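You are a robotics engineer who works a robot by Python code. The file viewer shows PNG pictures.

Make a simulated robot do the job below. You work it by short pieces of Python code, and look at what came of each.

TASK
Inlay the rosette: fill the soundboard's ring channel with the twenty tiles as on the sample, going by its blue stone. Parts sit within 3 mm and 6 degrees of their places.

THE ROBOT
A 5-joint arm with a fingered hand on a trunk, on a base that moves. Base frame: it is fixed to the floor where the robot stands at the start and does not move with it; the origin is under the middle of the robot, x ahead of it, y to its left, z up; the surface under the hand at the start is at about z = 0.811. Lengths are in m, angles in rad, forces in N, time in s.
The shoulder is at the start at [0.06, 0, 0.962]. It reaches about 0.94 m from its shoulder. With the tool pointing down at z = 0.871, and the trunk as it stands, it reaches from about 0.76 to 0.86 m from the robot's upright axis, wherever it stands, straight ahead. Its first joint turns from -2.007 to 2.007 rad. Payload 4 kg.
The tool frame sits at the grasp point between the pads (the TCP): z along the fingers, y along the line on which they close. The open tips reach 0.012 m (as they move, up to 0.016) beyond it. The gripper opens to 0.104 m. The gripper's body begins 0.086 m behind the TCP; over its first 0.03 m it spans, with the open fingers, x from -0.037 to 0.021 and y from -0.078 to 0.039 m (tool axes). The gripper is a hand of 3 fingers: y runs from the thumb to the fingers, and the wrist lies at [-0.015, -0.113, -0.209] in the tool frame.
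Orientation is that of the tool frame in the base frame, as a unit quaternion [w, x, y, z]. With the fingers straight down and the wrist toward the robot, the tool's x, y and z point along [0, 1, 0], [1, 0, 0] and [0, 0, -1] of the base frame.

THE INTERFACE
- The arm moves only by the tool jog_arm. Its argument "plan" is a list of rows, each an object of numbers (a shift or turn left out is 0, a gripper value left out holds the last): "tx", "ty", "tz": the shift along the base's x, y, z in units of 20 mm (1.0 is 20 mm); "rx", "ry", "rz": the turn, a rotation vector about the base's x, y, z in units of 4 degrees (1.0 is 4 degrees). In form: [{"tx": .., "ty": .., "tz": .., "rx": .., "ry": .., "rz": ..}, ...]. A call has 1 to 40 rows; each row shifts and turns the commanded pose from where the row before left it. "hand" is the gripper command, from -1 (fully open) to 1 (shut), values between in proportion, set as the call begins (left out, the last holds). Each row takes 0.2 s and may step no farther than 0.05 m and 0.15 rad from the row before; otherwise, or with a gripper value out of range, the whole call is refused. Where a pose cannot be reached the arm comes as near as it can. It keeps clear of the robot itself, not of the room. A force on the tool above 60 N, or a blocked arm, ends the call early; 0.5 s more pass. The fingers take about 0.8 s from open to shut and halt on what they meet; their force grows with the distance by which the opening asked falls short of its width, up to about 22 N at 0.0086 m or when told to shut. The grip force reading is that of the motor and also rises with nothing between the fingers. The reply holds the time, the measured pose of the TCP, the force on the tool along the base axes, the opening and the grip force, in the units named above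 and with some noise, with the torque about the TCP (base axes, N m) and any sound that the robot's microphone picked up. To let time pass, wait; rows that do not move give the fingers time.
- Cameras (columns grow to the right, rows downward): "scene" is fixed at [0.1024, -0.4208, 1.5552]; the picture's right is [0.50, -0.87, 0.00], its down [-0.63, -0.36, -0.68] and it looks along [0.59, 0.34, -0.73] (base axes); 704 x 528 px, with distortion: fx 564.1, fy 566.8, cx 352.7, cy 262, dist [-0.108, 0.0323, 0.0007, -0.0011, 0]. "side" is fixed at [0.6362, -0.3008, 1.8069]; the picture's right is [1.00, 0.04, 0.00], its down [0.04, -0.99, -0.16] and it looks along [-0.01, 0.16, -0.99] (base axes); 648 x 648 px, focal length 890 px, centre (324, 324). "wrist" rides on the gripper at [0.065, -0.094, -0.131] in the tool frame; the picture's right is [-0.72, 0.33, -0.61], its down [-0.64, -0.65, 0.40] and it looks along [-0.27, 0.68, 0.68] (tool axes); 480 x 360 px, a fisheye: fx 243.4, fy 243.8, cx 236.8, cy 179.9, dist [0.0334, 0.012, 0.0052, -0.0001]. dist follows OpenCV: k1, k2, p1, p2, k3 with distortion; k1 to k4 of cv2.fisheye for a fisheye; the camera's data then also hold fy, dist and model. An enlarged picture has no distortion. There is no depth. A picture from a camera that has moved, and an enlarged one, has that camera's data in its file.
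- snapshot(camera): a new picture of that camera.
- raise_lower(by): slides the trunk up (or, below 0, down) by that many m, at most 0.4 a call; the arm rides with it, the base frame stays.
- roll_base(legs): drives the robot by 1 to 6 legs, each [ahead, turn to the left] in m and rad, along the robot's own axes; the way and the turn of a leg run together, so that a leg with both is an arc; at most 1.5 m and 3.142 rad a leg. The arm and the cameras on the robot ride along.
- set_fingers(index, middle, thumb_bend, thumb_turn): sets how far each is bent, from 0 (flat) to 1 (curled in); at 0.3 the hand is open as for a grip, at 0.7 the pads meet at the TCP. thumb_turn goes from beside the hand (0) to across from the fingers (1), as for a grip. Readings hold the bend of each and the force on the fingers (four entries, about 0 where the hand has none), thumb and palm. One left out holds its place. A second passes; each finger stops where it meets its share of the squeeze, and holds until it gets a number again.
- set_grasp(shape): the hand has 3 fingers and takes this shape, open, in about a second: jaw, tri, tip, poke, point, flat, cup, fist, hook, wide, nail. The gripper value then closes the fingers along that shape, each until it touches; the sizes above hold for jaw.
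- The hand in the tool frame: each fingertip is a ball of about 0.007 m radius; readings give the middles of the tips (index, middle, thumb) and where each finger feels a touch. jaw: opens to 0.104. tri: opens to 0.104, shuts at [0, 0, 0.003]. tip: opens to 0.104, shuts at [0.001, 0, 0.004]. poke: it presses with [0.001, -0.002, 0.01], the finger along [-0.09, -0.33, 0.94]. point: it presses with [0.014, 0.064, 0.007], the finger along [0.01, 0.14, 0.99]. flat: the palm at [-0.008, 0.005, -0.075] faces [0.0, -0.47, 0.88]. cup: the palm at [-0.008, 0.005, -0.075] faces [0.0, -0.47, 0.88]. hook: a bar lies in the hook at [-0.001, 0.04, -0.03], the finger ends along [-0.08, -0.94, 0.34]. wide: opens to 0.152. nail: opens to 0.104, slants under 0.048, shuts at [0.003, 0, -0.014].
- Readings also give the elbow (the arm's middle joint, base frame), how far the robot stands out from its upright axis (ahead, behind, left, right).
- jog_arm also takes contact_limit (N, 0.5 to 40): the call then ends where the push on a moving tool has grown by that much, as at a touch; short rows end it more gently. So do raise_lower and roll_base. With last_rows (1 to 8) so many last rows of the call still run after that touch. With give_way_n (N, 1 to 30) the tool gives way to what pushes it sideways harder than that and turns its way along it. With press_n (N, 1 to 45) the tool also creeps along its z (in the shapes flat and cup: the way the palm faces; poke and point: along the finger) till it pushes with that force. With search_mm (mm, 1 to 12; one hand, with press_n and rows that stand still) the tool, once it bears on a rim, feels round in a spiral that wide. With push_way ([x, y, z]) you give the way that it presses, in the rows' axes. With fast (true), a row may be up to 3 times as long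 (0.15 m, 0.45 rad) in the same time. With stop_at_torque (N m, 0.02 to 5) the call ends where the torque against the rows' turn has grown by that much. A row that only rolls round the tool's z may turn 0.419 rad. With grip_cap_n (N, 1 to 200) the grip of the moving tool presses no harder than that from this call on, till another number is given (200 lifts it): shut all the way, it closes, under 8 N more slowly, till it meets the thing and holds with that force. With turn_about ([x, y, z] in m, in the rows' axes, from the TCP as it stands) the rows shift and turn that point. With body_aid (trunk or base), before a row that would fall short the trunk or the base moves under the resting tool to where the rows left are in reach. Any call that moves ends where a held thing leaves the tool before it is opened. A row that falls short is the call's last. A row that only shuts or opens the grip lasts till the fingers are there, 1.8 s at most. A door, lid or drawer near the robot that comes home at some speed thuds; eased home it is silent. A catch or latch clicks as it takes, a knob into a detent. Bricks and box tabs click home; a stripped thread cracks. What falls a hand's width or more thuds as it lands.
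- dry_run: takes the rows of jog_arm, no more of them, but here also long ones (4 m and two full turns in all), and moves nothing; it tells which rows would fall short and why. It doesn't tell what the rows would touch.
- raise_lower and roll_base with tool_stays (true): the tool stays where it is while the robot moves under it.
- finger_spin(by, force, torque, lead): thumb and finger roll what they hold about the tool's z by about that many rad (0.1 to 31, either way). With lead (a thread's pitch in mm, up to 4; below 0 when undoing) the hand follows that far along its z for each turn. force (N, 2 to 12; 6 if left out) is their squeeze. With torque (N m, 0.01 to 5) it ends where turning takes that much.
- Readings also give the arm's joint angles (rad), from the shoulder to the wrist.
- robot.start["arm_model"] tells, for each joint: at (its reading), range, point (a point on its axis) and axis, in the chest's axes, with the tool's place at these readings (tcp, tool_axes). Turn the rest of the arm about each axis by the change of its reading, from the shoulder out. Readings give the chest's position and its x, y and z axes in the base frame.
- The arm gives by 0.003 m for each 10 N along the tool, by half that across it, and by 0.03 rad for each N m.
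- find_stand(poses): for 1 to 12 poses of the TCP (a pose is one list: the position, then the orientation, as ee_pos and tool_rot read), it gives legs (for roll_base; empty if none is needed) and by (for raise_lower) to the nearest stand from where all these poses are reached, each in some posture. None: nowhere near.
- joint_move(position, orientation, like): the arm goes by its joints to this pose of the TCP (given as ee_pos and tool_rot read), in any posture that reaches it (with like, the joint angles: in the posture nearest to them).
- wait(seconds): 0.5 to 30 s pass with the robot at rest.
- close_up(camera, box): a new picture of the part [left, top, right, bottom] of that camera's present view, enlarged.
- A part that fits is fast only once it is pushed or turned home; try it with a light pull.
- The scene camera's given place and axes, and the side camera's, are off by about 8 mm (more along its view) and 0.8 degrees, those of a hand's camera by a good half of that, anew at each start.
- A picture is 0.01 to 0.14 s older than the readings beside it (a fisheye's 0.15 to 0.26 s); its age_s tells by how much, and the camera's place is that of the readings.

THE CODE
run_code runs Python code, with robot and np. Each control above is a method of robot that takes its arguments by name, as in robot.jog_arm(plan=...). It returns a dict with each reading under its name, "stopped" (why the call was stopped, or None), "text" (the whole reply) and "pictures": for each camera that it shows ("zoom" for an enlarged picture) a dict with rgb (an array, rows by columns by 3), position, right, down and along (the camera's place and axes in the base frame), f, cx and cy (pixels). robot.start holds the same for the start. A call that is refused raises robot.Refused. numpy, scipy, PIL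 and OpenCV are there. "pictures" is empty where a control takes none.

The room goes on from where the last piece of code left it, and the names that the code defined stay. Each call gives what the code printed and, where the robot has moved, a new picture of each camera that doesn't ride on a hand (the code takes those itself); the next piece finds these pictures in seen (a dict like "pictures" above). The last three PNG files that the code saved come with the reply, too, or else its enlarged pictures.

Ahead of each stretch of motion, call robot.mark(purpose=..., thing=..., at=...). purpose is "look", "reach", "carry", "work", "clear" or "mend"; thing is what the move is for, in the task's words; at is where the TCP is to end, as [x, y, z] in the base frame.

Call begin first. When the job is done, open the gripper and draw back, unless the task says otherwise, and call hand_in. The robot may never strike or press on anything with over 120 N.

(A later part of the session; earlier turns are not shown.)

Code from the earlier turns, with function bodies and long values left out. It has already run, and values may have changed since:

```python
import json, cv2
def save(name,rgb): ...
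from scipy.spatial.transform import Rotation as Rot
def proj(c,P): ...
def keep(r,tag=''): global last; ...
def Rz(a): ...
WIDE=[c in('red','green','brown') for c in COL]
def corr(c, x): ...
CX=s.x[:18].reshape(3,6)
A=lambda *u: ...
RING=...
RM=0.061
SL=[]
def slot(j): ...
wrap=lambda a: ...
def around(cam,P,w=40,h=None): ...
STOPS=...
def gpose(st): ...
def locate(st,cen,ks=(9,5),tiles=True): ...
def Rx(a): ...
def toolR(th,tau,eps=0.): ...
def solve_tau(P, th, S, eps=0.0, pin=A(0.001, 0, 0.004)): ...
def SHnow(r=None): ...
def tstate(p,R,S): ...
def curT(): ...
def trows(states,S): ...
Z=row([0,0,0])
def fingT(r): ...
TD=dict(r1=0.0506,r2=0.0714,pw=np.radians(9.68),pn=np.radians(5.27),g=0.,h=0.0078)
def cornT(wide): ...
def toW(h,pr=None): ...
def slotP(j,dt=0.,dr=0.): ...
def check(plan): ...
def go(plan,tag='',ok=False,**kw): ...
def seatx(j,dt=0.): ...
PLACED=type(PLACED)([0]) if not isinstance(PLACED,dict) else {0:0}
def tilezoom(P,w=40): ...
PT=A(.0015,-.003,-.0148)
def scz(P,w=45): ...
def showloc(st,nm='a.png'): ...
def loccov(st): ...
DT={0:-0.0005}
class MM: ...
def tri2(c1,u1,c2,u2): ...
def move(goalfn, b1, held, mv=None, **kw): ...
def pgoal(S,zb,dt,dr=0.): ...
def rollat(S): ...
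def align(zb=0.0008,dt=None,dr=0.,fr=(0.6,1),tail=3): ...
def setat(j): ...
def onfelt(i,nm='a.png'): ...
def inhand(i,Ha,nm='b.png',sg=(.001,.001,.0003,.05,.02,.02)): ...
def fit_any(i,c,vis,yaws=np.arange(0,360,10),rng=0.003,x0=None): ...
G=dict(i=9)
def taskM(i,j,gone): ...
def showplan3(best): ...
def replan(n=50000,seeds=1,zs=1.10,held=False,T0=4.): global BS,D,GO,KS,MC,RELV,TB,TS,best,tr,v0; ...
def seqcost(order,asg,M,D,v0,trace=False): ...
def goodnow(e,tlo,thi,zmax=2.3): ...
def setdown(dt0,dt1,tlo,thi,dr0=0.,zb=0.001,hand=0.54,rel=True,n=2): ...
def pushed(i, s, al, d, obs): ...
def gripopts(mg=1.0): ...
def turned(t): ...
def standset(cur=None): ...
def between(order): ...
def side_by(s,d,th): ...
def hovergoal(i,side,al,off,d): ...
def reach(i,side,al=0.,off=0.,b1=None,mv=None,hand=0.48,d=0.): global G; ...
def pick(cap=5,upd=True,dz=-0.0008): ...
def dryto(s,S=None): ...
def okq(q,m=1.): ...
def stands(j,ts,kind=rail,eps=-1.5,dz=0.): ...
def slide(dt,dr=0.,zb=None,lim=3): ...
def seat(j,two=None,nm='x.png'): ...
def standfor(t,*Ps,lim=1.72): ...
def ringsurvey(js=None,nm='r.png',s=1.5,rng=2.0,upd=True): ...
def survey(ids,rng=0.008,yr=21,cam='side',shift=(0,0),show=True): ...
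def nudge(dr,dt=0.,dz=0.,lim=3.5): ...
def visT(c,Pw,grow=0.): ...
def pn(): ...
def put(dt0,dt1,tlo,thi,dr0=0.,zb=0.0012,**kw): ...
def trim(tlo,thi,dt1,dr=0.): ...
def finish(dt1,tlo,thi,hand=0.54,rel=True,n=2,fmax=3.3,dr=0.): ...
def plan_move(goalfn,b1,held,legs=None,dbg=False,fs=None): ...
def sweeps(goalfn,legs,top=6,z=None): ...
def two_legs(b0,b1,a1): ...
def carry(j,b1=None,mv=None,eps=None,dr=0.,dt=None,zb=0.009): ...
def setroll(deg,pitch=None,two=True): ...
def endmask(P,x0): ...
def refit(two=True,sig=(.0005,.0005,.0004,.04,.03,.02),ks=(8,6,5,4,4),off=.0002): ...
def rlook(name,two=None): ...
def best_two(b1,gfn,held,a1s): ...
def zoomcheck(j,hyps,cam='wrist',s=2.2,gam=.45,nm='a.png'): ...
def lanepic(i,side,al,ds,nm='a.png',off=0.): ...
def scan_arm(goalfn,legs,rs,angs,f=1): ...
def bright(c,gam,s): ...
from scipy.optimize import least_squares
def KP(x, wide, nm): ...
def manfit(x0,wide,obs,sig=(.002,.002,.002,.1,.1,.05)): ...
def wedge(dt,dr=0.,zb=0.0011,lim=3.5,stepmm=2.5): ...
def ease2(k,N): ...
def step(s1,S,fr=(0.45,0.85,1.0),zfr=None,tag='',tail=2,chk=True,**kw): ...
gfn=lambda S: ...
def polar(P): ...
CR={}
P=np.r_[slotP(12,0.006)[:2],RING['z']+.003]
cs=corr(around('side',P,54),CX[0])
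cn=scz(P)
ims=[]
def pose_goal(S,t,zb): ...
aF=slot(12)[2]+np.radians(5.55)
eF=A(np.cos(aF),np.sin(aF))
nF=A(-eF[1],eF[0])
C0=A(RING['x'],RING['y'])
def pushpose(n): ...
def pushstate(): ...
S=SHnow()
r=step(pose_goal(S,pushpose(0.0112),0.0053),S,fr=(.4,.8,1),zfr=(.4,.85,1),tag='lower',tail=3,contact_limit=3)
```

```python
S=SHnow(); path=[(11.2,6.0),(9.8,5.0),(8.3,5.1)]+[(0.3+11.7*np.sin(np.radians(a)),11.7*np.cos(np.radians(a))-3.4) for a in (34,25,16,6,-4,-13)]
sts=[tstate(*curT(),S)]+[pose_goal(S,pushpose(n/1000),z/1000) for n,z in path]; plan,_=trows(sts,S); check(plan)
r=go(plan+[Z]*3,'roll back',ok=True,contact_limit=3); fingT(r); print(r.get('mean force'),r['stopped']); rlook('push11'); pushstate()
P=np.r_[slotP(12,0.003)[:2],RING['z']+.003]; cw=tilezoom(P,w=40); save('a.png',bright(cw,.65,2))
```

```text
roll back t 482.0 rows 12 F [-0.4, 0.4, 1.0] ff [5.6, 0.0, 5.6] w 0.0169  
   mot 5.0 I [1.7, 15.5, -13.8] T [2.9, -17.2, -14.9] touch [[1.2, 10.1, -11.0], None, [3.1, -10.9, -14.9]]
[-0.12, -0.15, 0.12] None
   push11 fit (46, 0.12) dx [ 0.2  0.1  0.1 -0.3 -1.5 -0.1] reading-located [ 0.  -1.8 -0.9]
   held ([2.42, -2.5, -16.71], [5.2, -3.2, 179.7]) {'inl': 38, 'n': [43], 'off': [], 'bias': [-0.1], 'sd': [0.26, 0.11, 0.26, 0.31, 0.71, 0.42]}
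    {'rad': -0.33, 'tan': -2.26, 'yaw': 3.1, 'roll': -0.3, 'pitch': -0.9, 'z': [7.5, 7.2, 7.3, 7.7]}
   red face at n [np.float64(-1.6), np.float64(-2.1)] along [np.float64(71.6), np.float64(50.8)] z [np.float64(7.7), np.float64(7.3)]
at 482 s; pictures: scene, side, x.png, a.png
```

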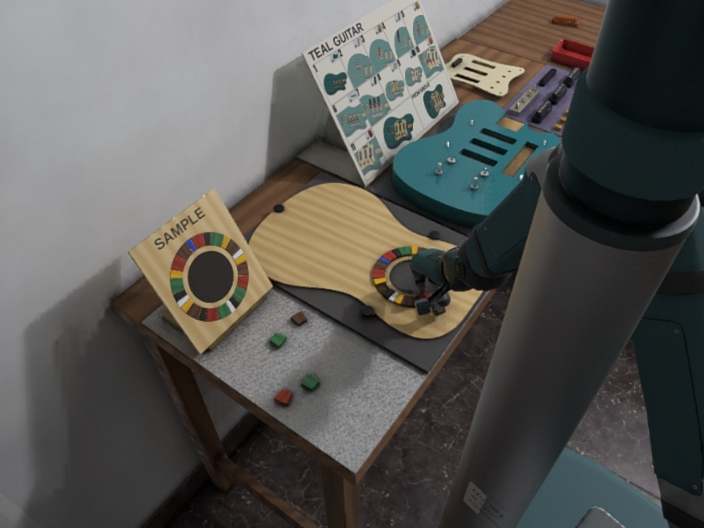

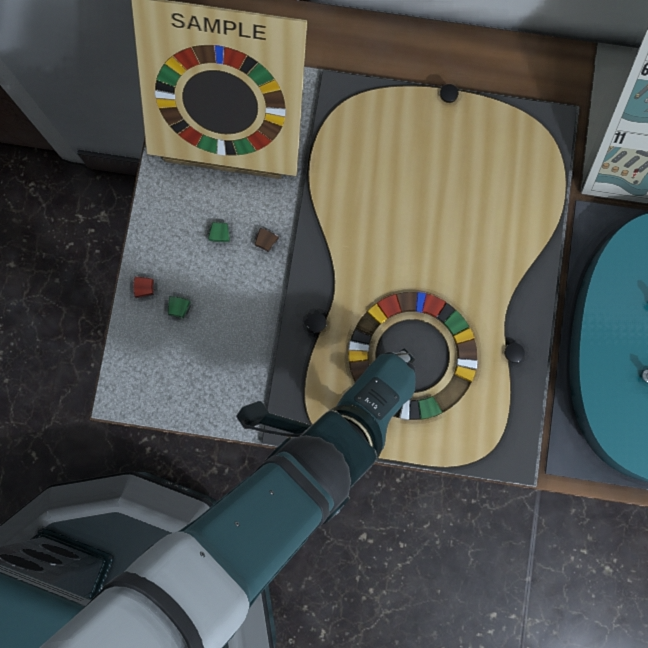

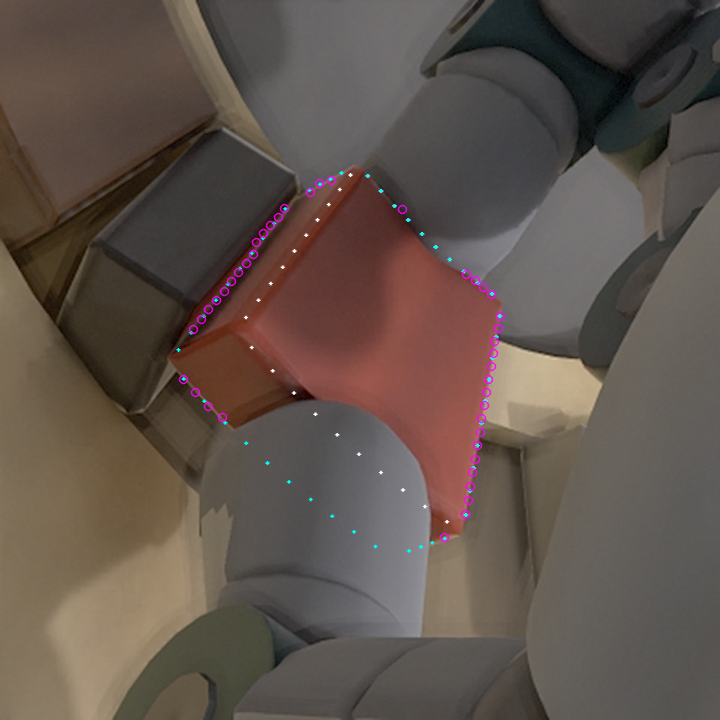

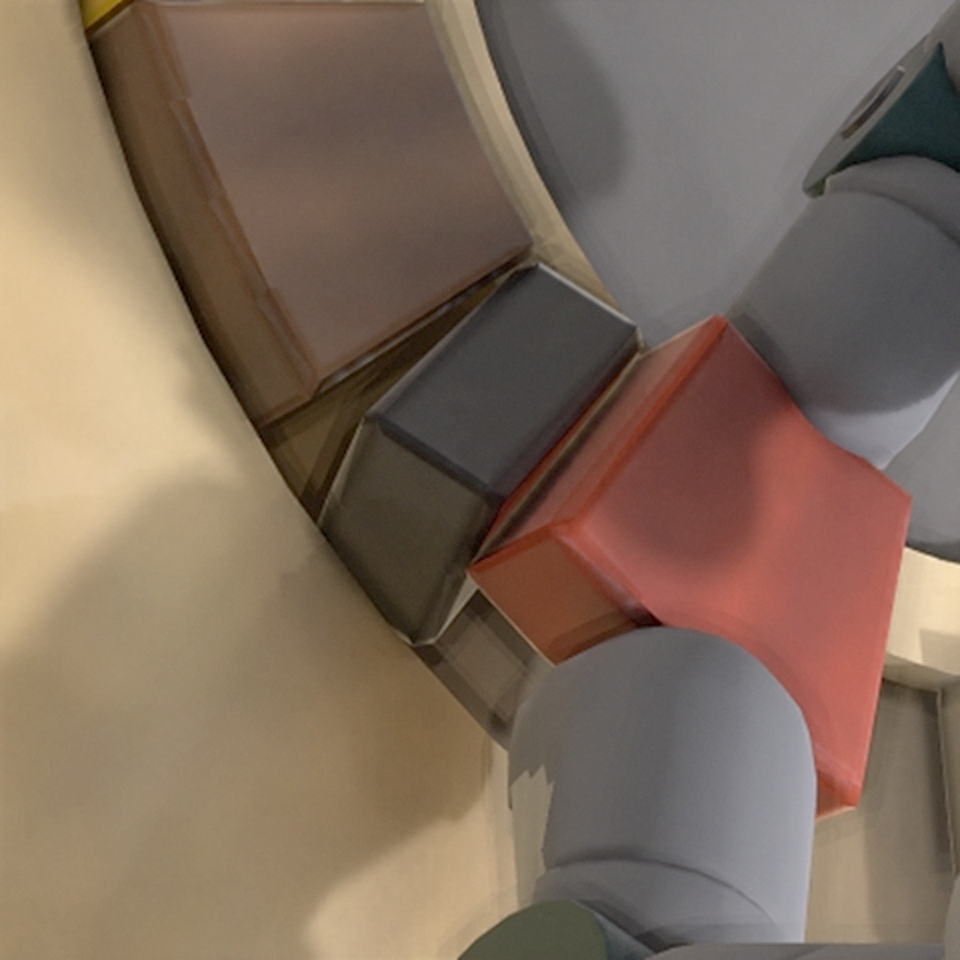

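```python
cw=tilezoom(P,w=26); save('a.png',bright(cw,.55,2.4))
cn=scz(P); u=(proj(cn,P)[0]*3.5).astype(int); U2=u-450; save('b.png',bright(cn,.55,3.5)[u[1]-450:u[1]+450,u[0]-450:u[0]+450])
```

```text
at 482 s; pictures: a.png, b.png
```

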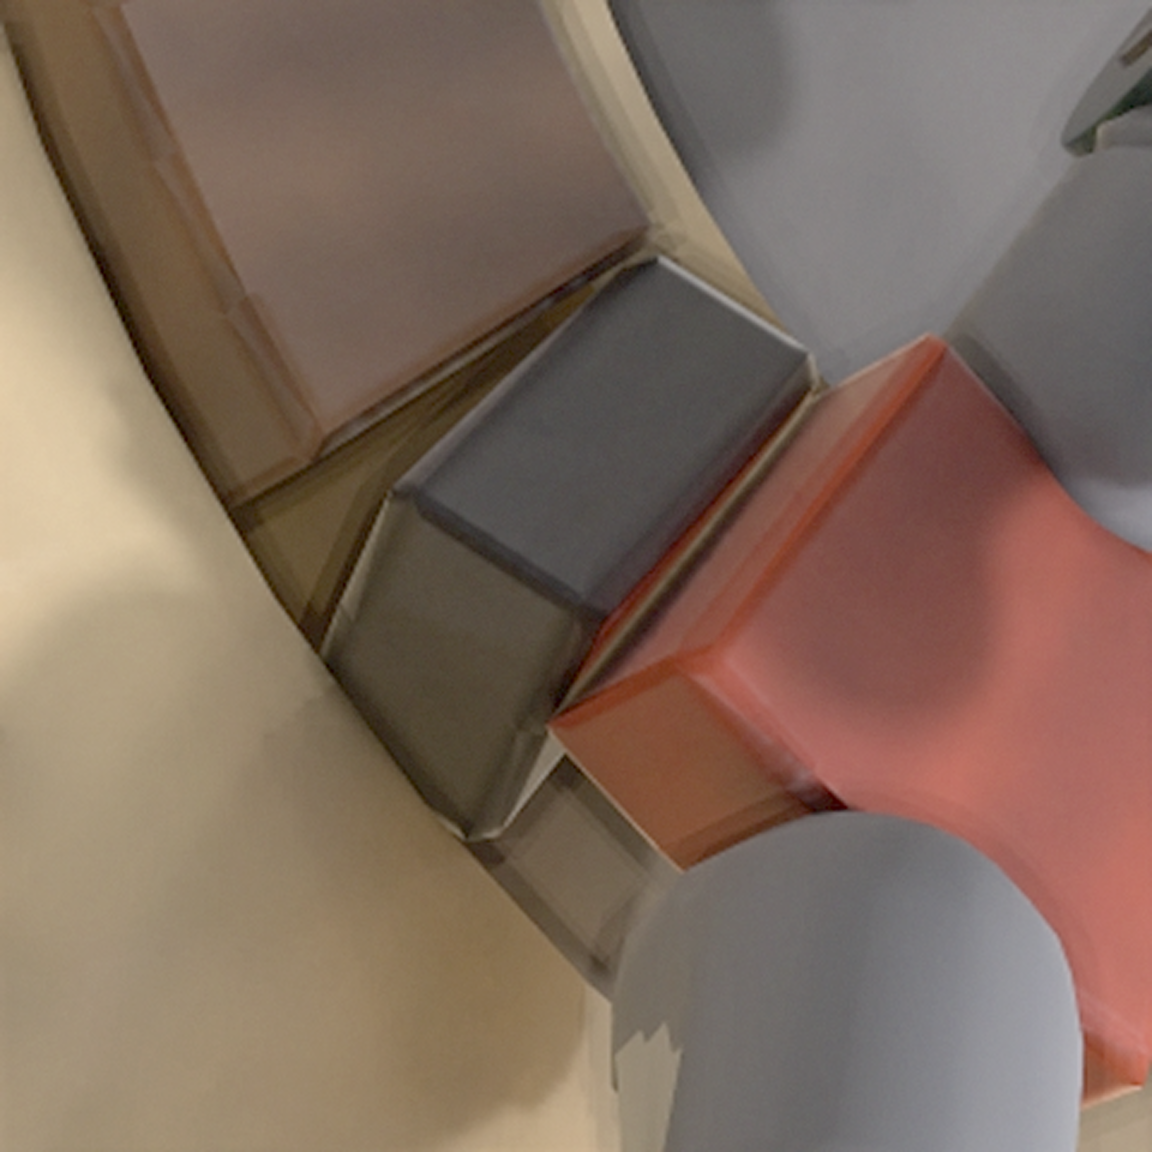

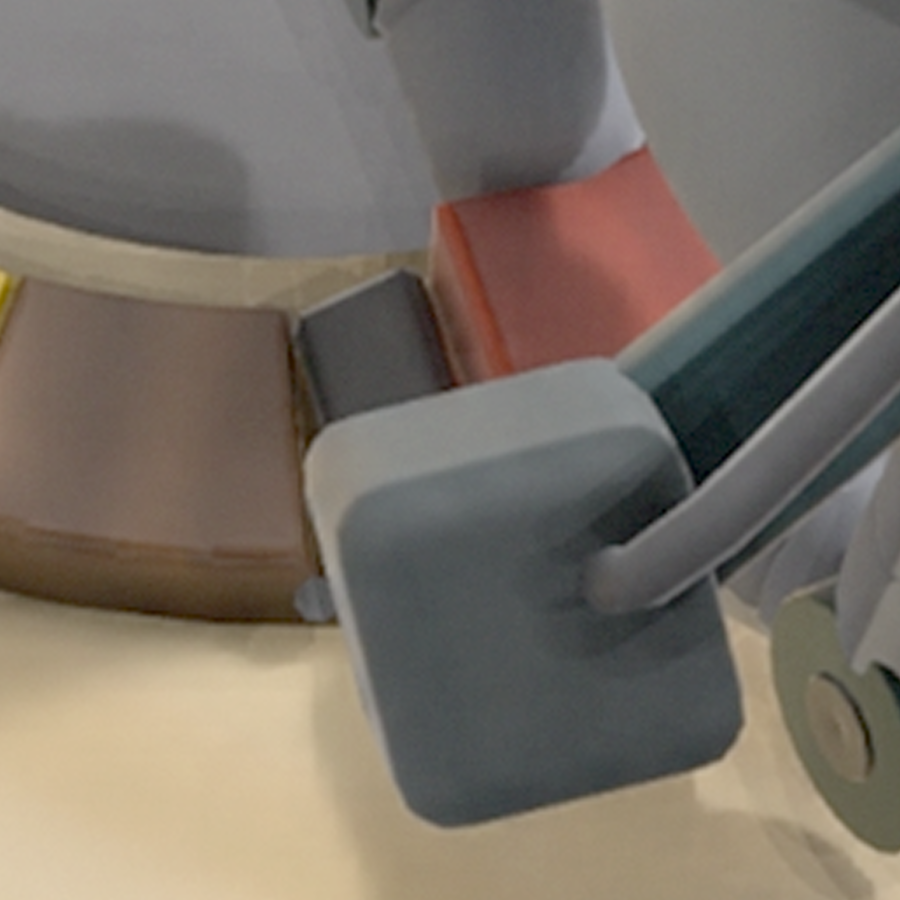

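```python
def cpt(nm,T=.009,c=.001):
    # nm: o/i, l/r, t/b, s (on the side face) or f (on the flat face); origin at the tile's middle
    r_=TD['r2'] if nm[0]=='o' else TD['r1']; sg=1 if nm[1]=='l' else -1; a=TD['pn']*sg; P=A(r_*np.cos(a)-RM,r_*np.sin(a),0); zs=1 if nm[2]=='t' else -1
    return P+[0,0,zs*(T/2-c)] if nm[3]=='s' else P-sg*c*A(-np.sin(a),np.cos(a),0)+[0,0,zs*T/2]
ALLC=[a+b+c+d for a in'oi' for b in'lr' for c in'tb' for d in'sf']
def FN(X): return np.round([(X[:2]-C0)@nF*1000,(X[:2]-C0)@eF*1000,(X[2]-RING['z'])*1000],1).tolist()
def tiltfit(obs,y0):
    def pose(y): return y[:3],Rz(y[3])@Rot.from_euler('y',y[5]).as_matrix()@Rx(y[4])@Rx(-0)
    def res(y):
        p,R=pose(y); o=[]
        for c,s,u0,items in obs:
            mm=np.linalg.norm(c['position']-p)/c['f']*1000/s
            for nm,u in items: o+=list(((proj(c,p+R@cpt(nm,y[6],y[7]))[0]+.5)*s-.5-u0-u)*mm/.2)
        return np.r_[o,(y[6]-.009)/.0003,(y[7]-.001)/.0002]
    q=least_squares(res,y0,x_scale=[.001]*3+[.05]*3+[.0003]*2); p,R=pose(q.x); print('res',q.fun.round(1)); print('roll',np.degrees(q.x[4]).round(1),'yaw',np.degrees(wrap(q.x[3]-aF)).round(1),'pitch',np.degrees(q.x[5]).round(1),'T,c',q.x[6:].round(4),'middle',FN(p))
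    print({nm:FN(p+R@cpt(nm,*q.x[6:])) for nm in ALLC}); return q.x,p,R
y0=np.r_[C0+.061*eF-.005*nF,RING['z']+.004,aF,np.radians(-60),0,.009,.001]
yb,pb,Rb=tiltfit([(cw,2.4,A(0,0),[('orbf',(388,495)),('orbs',(417,494)),('orts',(583,600)),('irbs',(660,257)),('irbf',(622,270)),('irts',(808,352)),('irtf',(820,378)),('olts',(468,838)),('oltf',(500,833))]),
 (cn,3.5,U2,[('irts',(403,268)),('irtf',(422,280)),('irbs',(300,319))])],y0)
xb=seatx(13,-0.0008); print('brown edge',FN(KP(xb,True,'olt')),FN(KP(xb,True,'ilt')))
for nm,uw,un in (('brown inner',(652,222),(288,312)),('brown outer',(322,440),(305,548))):
    X,d=tri2(cw,(A(*uw)+.5)/2.4-.5,cn,(A(*un)+U2+.5)/3.5-.5); print(nm,FN(X),d)
```

```text
res [-0.5  0.5  0.3 -0.4  0.3 -0.5 -1.   0.1  0.4 -1.2 -0.7 -0.3 -0.8  0.9  0.   0.1 -0.4  0.8 -0.1  0.6  0.4 -2.   1.  -0.4 -0.2 -0. ]
roll -63.6 yaw -2.0 pitch -6.9 T,c [0.0089 0.001 ] middle [-5.3, 61.9, 4.6]
{'olts': [0.4, 72.6, 1.5], 'oltf': [0.8, 72.6, 2.8], 'olbs': [-5.9, 72.8, -1.6], 'olbf': [-7.2, 72.8, -1.1], 'orts': [-5.4, 71.0, 13.2], 'ortf': [-4.1, 71.2, 12.7], 'orbs': [-11.6, 71.2, 10.1], 'orbf': [-12.1, 71.4, 8.8], 'ilts': [0.3, 51.9, 0.7], 'iltf': [0.7, 51.8, 2.1], 'ilbs': [-6.0, 52.0, -2.3], 'ilbf': [-7.3, 52.0, -1.9], 'irts': [-3.8, 50.7, 9.0], 'irtf': [-2.5, 50.9, 8.6], 'irbs': [-10.1, 50.9, 5.9], 'irbf': [-10.5, 51.1, 4.6]}
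brown edge [-15.1, 69.8, 5.0] [-10.7, 49.4, 5.0]
brown inner [-11.7, 52.5, 8.7] 2.386358477887888e-05
brown outer [-13.9, 66.7, 2.8] 0.0002017254789538531
at 482 s; pictures: none, as the robot has not moved
```

```python
def sweep_red(path,tag,posef=None,lim=3,tail=3):
    S=SHnow(); posef=posef or pushpose
    sts=[tstate(*curT(),S)]+[pose_goal(S,posef(n/1000),z/1000) for n,z in path]; plan,_=trows(sts,S); check(plan)
    r=go(plan+[Z]*tail,tag,ok=True,contact_limit=lim); fingT(r); print('   force',r.get('mean force'),r['stopped'] or ''); rlook(tag); pushstate()
robot.mark(purpose='mend',thing='black tile',at=[*pushpose(.006)[:2].round(3).tolist(),0.824])
sweep_red([(-0.5,7.4),(1.3,7.2),(3.2,7.2),(5.0,8.0),(6.0,11.0),(6.0,14.0)],'back off')
cw=tilezoom(P,w=26); save('a.png',bright(cw,.55,2.4))
```

```text
back off t 484.0 rows 9 F [0.0, 0.3, 0.1] ff [5.6, 0.1, 5.6] w 0.0169  
   mot 5.3 I [1.7, 15.5, -13.8] T [2.9, -17.2, -14.9] touch [[1.6, 10.3, -11.1], None, [2.8, -11.1, -14.8]]
   force [-0.1, -0.21, 0.05] 
   back off fit (71, 0.25) dx [-0.7 -0.9  1.3  0.2 -1.4 -0.3] reading-located [-0.2 -1.8 -1.1]
   held ([2.52, -2.35, -16.71], [-3.6, 4.1, -179.1]) {'inl': 42, 'n': [45], 'off': [], 'bias': [-0.2], 'sd': [0.26, 0.1, 0.26, 0.27, 0.66, 0.42]}
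    {'rad': 0.56, 'tan': 5.72, 'yaw': -7.1, 'roll': 0.0, 'pitch': -0.5, 'z': [14.1, 13.9, 13.9, 14.1]}
   red face at n [np.float64(5.9), np.float64(6.4)] along [np.float64(70.4), np.float64(49.6)] z [np.float64(14.1), np.float64(13.9)]
at 484 s; pictures: scene, side, x.png, a.png
```

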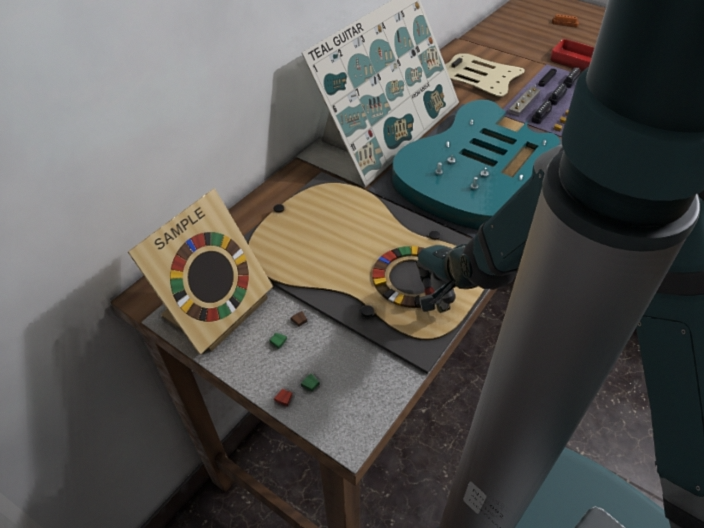

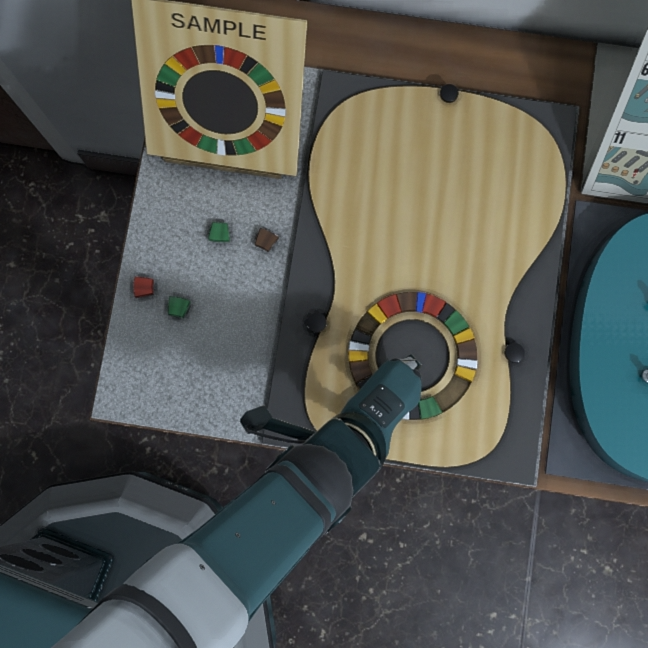

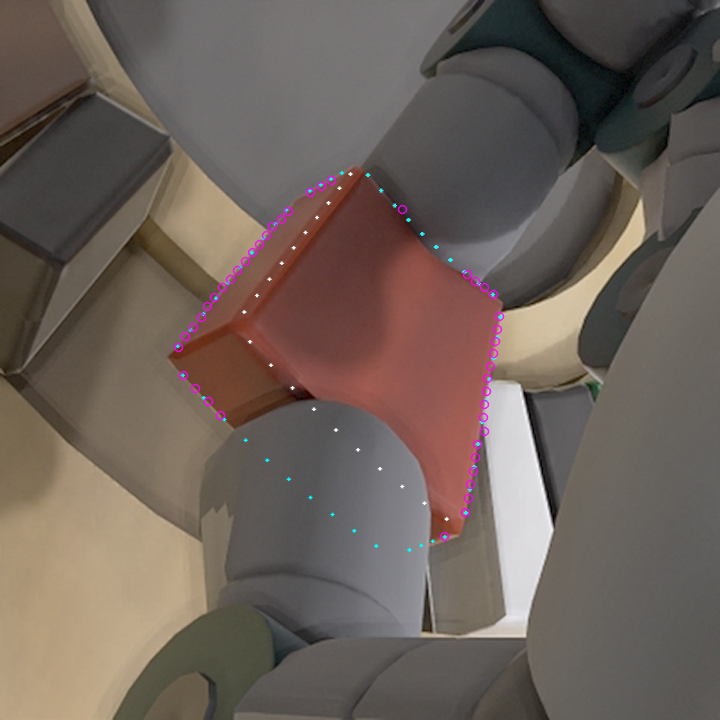

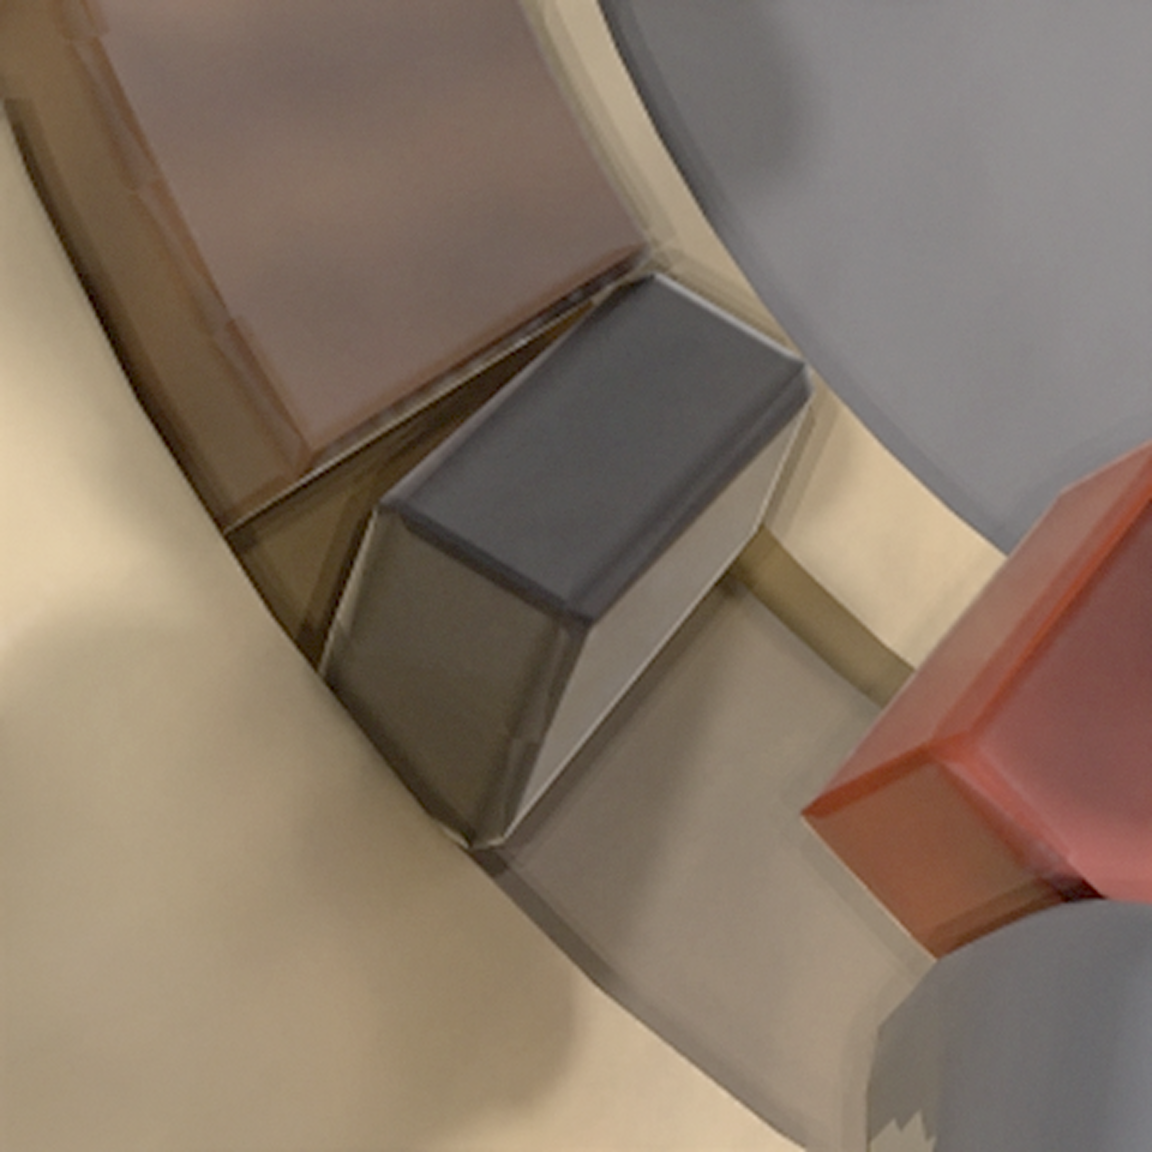

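```python
cn=scz(P); u=(proj(cn,P)[0]*3.5).astype(int); U2=u-450; save('b.png',bright(cn,.55,3.5)[u[1]-450:u[1]+450,u[0]-450:u[0]+450])
cs=corr(around('side',P,54),CX[0]); u=(proj(cs,P)[0]*4).astype(int); U1=u-400; save('c.png',bright(cs,.6,4)[u[1]-400:u[1]+400,u[0]-400:u[0]+400])
```

```text
at 484 s; pictures: b.png, c.png
```

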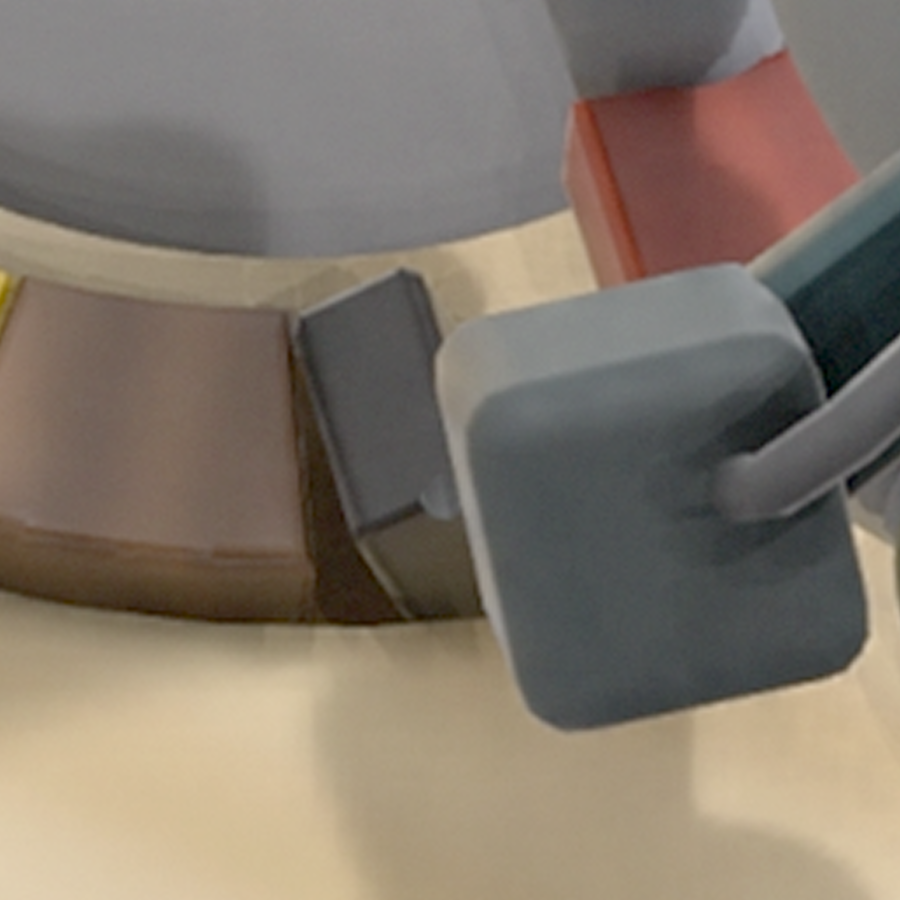

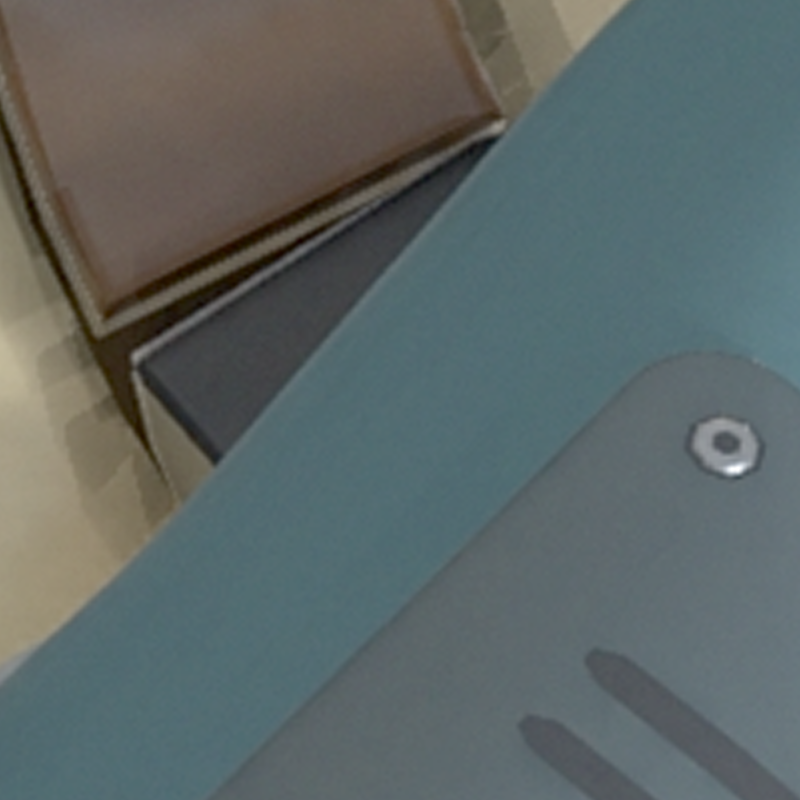

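```python
yb,pb,Rb=tiltfit([(cw,2.4,A(0,0),[('orbf',(378,507)),('orbs',(403,503)),('orts',(568,605)),('ortf',(592,622)),('irbs',(653,273)),('irbf',(615,285)),('irts',(804,364)),('irtf',(814,392)),('olts',(467,848)),('oltf',(500,843))]),
 (cn,3.5,U2,[('irts',(403,268)),('irtf',(422,280)),('irbs',(300,319)),('orbf',(356,540))]),(cs,4,U1,[('orbf',(133,360))])],yb)
for nm,uw,us in (('brown inner',(648,243),(503,118)),('brown outer',(312,460),(108,318))):
    X,d=tri2(cw,(A(*uw)+.5)/2.4-.5,cs,(A(*us)+U1+.5)/4-.5); print(nm,FN(X),d)
```

```text
res [-0.3  0.   0.5 -0.4  1.  -0.8 -1.1  2.1 -0.8  0.9  1.4 -0.2 -0.7  0.4 -0.5  0.5  1.1 -0.7 -0.3 -0.2 -0.3  0.9 -0.4 -1.8 -0.   0.1 -0.2 -0.  -0.6 -0.2 -0.1
 -0.4]
roll -64.0 yaw -2.3 pitch -7.4 T,c [0.009  0.0009] middle [-5.0, 60.7, 3.0]
{'olts': [0.6, 71.5, 0.0], 'oltf': [1.1, 71.4, 1.2], 'olbs': [-5.8, 71.6, -3.1], 'olbf': [-7.0, 71.6, -2.7], 'orts': [-5.1, 69.7, 11.7], 'ortf': [-3.8, 69.9, 11.3], 'orbs': [-11.5, 69.9, 8.6], 'orbf': [-11.9, 70.1, 7.4], 'ilts': [0.6, 50.7, -0.9], 'iltf': [1.1, 50.6, 0.3], 'ilbs': [-5.8, 50.8, -4.1], 'ilbf': [-7.0, 50.8, -3.6], 'irts': [-3.4, 49.4, 7.3], 'irtf': [-2.2, 49.6, 6.9], 'irbs': [-9.8, 49.6, 4.2], 'irbf': [-10.3, 49.8, 3.0]}
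brown inner [-10.7, 49.2, 5.0] 0.000281833221953011
brown outer [-14.3, 69.5, 5.7] 0.00021350165280314057
at 484 s; pictures: none, as the robot has not moved
```

```python
robot.mark(purpose='carry',thing='red tile',at=[*slotP(11,.0045)[:2].round(3).tolist(),0.811])
S=SHnow(); r=step(pgoal(S,0.0015,0.0050,0.0),S,fr=(.6,1,1,1),zfr=(.25,.6,.87,1),tag='lower',tail=3,contact_limit=4); fingT(r); rlook('low11'); pushstate()
```

```text
step [ -0.55   1.28 -11.47] [ 7.7 -0.1]
lower t 485.6 rows 7 F [-0.8, 0.3, -0.3] ff [5.6, 0.0, 5.6] w 0.0169  
   mot 5.2 I [1.7, 15.5, -13.8] T [2.9, -17.2, -14.9] touch [[1.2, 9.4, -11.0], None, [2.6, -10.7, -15.0]]
   low11 fit (54, 0.21) dx [ 0.5 -0.6 -0.1  0.6 -2.3 -0.7] reading-located [ 0.1 -1.7 -0.7]
   held ([2.6, -2.52, -16.76], [-3.7, 4.2, -179.0]) {'inl': 44, 'n': [45], 'off': [], 'bias': [0.4], 'sd': [0.27, 0.12, 0.26, 0.27, 0.69, 0.4]}
    {'rad': 1.04, 'tan': 4.62, 'yaw': 0.5, 'roll': 4.9, 'pitch': -1.4, 'z': [4.1, 3.3, 1.9, 2.1]}
   red face at n [np.float64(6.3), np.float64(4.4)] along [np.float64(72.2), np.float64(51.5)] z [np.float64(2.1), np.float64(1.9)]
at 486 s; pictures: scene, side, x.png
```

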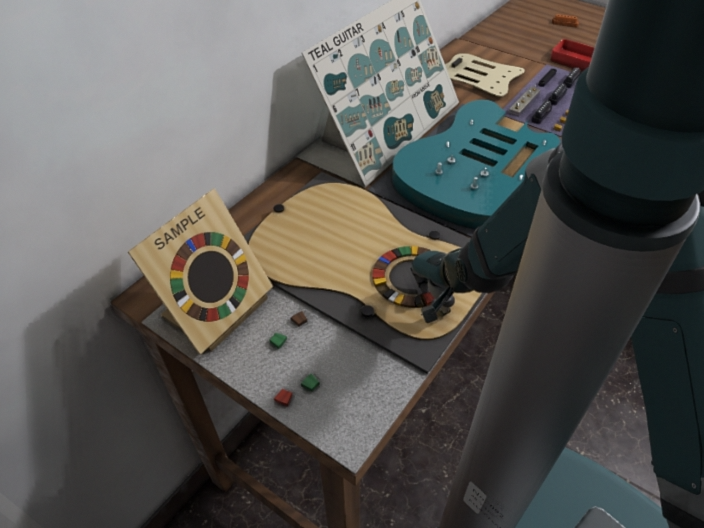

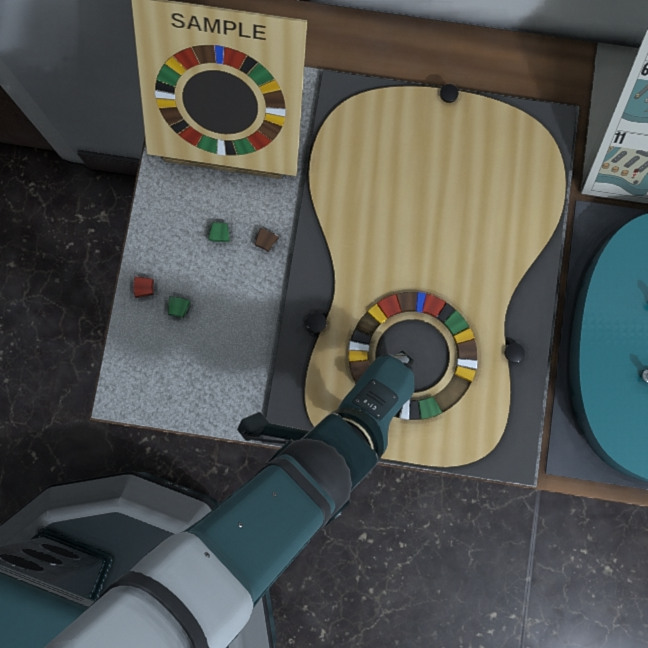

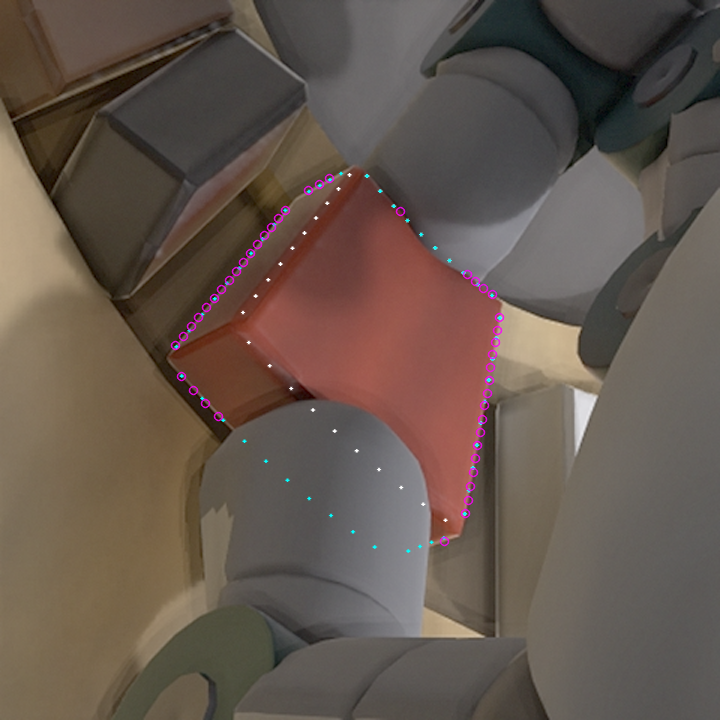

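```python
showloc(STOPS[-1]); print(loccov(STOPS[-1]))
```

```text
[0.1766 0.1877 0.2701]
at 486 s; pictures: a.png
```

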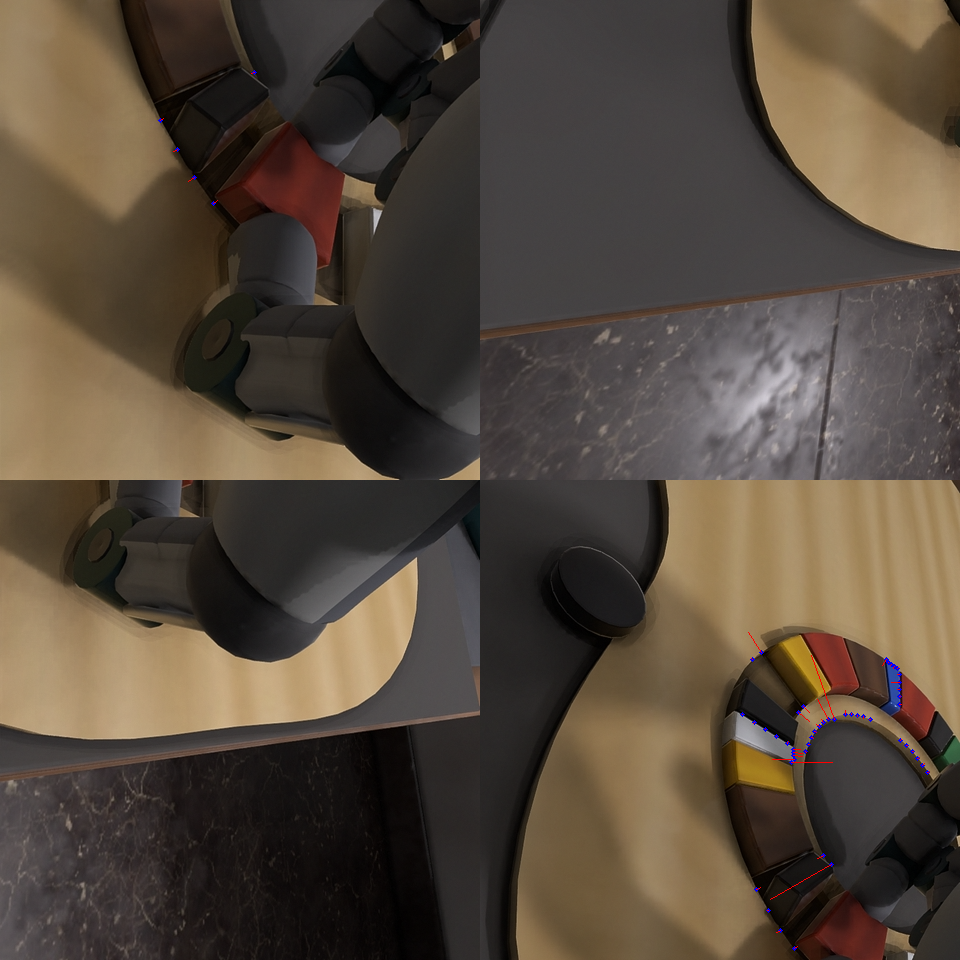

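```python
def ringpts(G,n=120):
    a=G['a']+np.radians((np.arange(n)+.5)*360/n); a=a[abs((np.degrees(a-G['a'])+45)%90-45)>6]; e=np.c_[np.cos(a),np.sin(a),0*a]; C=np.array([G['x'],G['y'],G['z']])
    return np.vstack([C+G['ro']*e,C+G['ri']*e,C+G['rh']*e]),np.vstack([e,-e,e])
EXTRA=[]
def ringvis(c,G):
    P,N=ringpts(G); n3=len(P)//3; ok=np.ones(len(P),bool); C=np.array([G['x'],G['y']]); d=c['position']-P; kind=np.repeat([0,1,2],n3)
    sect=[(G['a']-k*np.pi/2,np.radians(5.5),True) for k in range(4)]+[(slot(j)[2]+DT.get(j,0)/RM,np.radians(11.5 if SL[j][0] in('red','green','brown') else 7),SL[j][0]=='yellow') for j in PLACED]+EXTRA
    front=((d[:,:2]*N[:,:2]).sum(1)/np.linalg.norm(d,axis=1)>0.12)&(kind<2); a0=np.arctan2(P[:,1]-C[1],P[:,0]-C[0])
    for a,w,light in sect:
        for t in (0,0.003,0.006,0.0075):
            Q=P[:,:2]+d[:,:2]*(t/d[:,2])[:,None]-C; rr=np.linalg.norm(Q,axis=1); aa=np.arctan2(Q[:,1],Q[:,0]); ok&=front|~((rr>0.049)&(rr<0.073)&(abs(wrap(aa-a))<w))
        if light: ok&=~((kind<2)&(abs(wrap(a0-a))<w))
    return ok
st=STOPS[-1]; old=gpose(st); locate(st,np.array(last['ee_pos']),ks=(8,5,5),tiles=False); CUR=gpose(st); print(st['q'],((CUR[0]+CUR[1]@PT-old[0]-old[1]@PT)*1000).round(2),loccov(st)); showloc(st)
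refit(False,sig=(.0003,.0003,.0002,.02,.02,.01))
```

```text
(118, 0.21) [ 0.01  0.05 -0.08] [0.1371 0.1581 0.2182]
   held ([2.61, -2.55, -16.79], [-3.7, 4.2, -179.0]) {'inl': 44, 'n': [45], 'off': [], 'bias': [0.4], 'sd': [0.17, 0.09, 0.16, 0.25, 0.58, 0.34]}
    {'rad': 1.04, 'tan': 4.59, 'yaw': 0.5, 'roll': 4.8, 'pitch': -1.4, 'z': [4.0, 3.2, 1.8, 2.0]}
at 486 s; pictures: a.png, x.png
```

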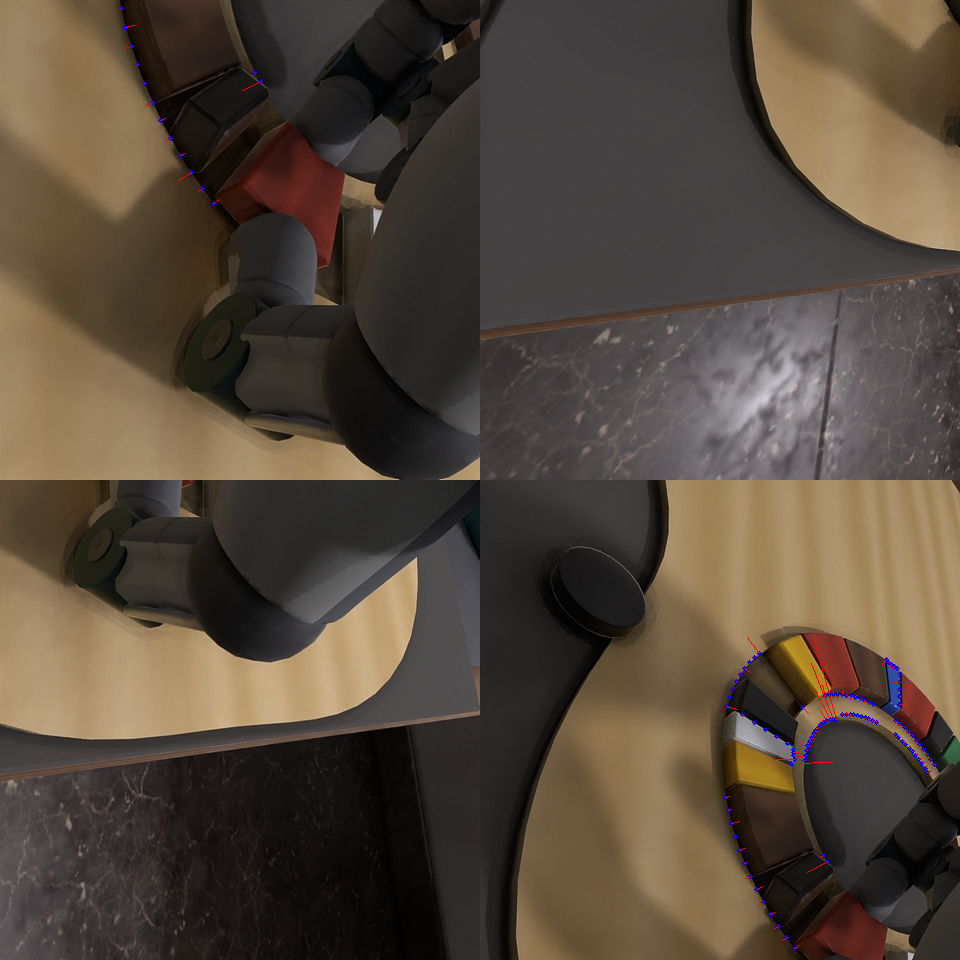

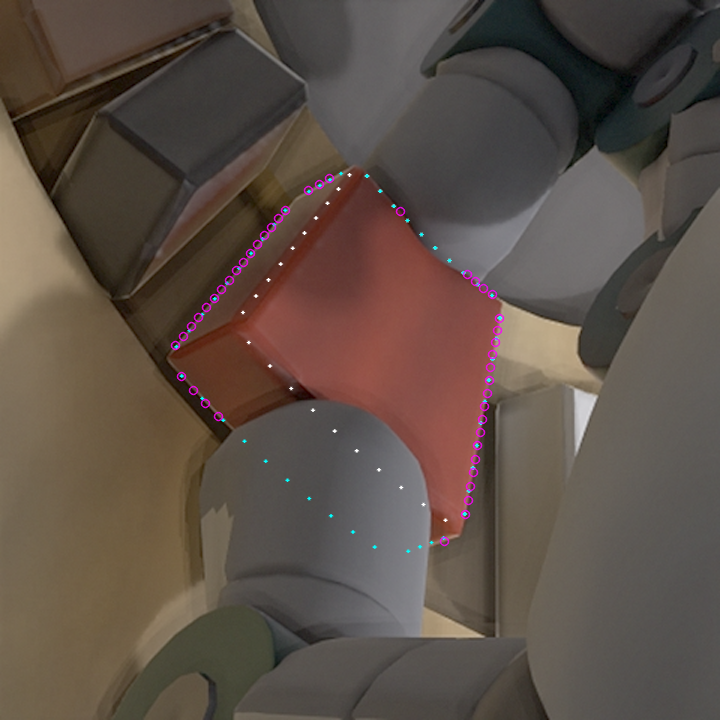

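```python
align(zb=0.0011,dt=0.0046,dr=0.0003,fr=(.5,1))
```

```text
step [ 0.41  0.55 -0.8 ] [-0.49  0.34]
align t 486.7 rows 5 F [-0.2, -0.3, 0.2] ff [5.6, 0.0, 5.7] w 0.0169  
   mot 5.1 I [1.7, 15.5, -13.8] T [2.9, -17.2, -14.9] touch [[1.2, 9.7, -10.7], None, [3.1, -12.1, -15.5]]
   mean force [-0.12, 0.24, -0.1]
   al11 fit (118, 0.25) dx [ 1.1 -1.4  0.8 -1.  -2.9  1. ] reading-located [ 0.1 -0.6 -0.2]
   held ([2.64, -2.62, -16.86], [-3.9, 4.3, -179.0]) {'inl': 44, 'n': [45], 'off': [], 'bias': [0.4], 'sd': [0.27, 0.12, 0.25, 0.27, 0.67, 0.4]}
    {'rad': 0.47, 'tan': 4.4, 'yaw': 0.3, 'roll': 4.5, 'pitch': -1.0, 'z': [3.8, 3.2, 1.9, 1.9]}
at 487 s; pictures: scene, side, x.png
```

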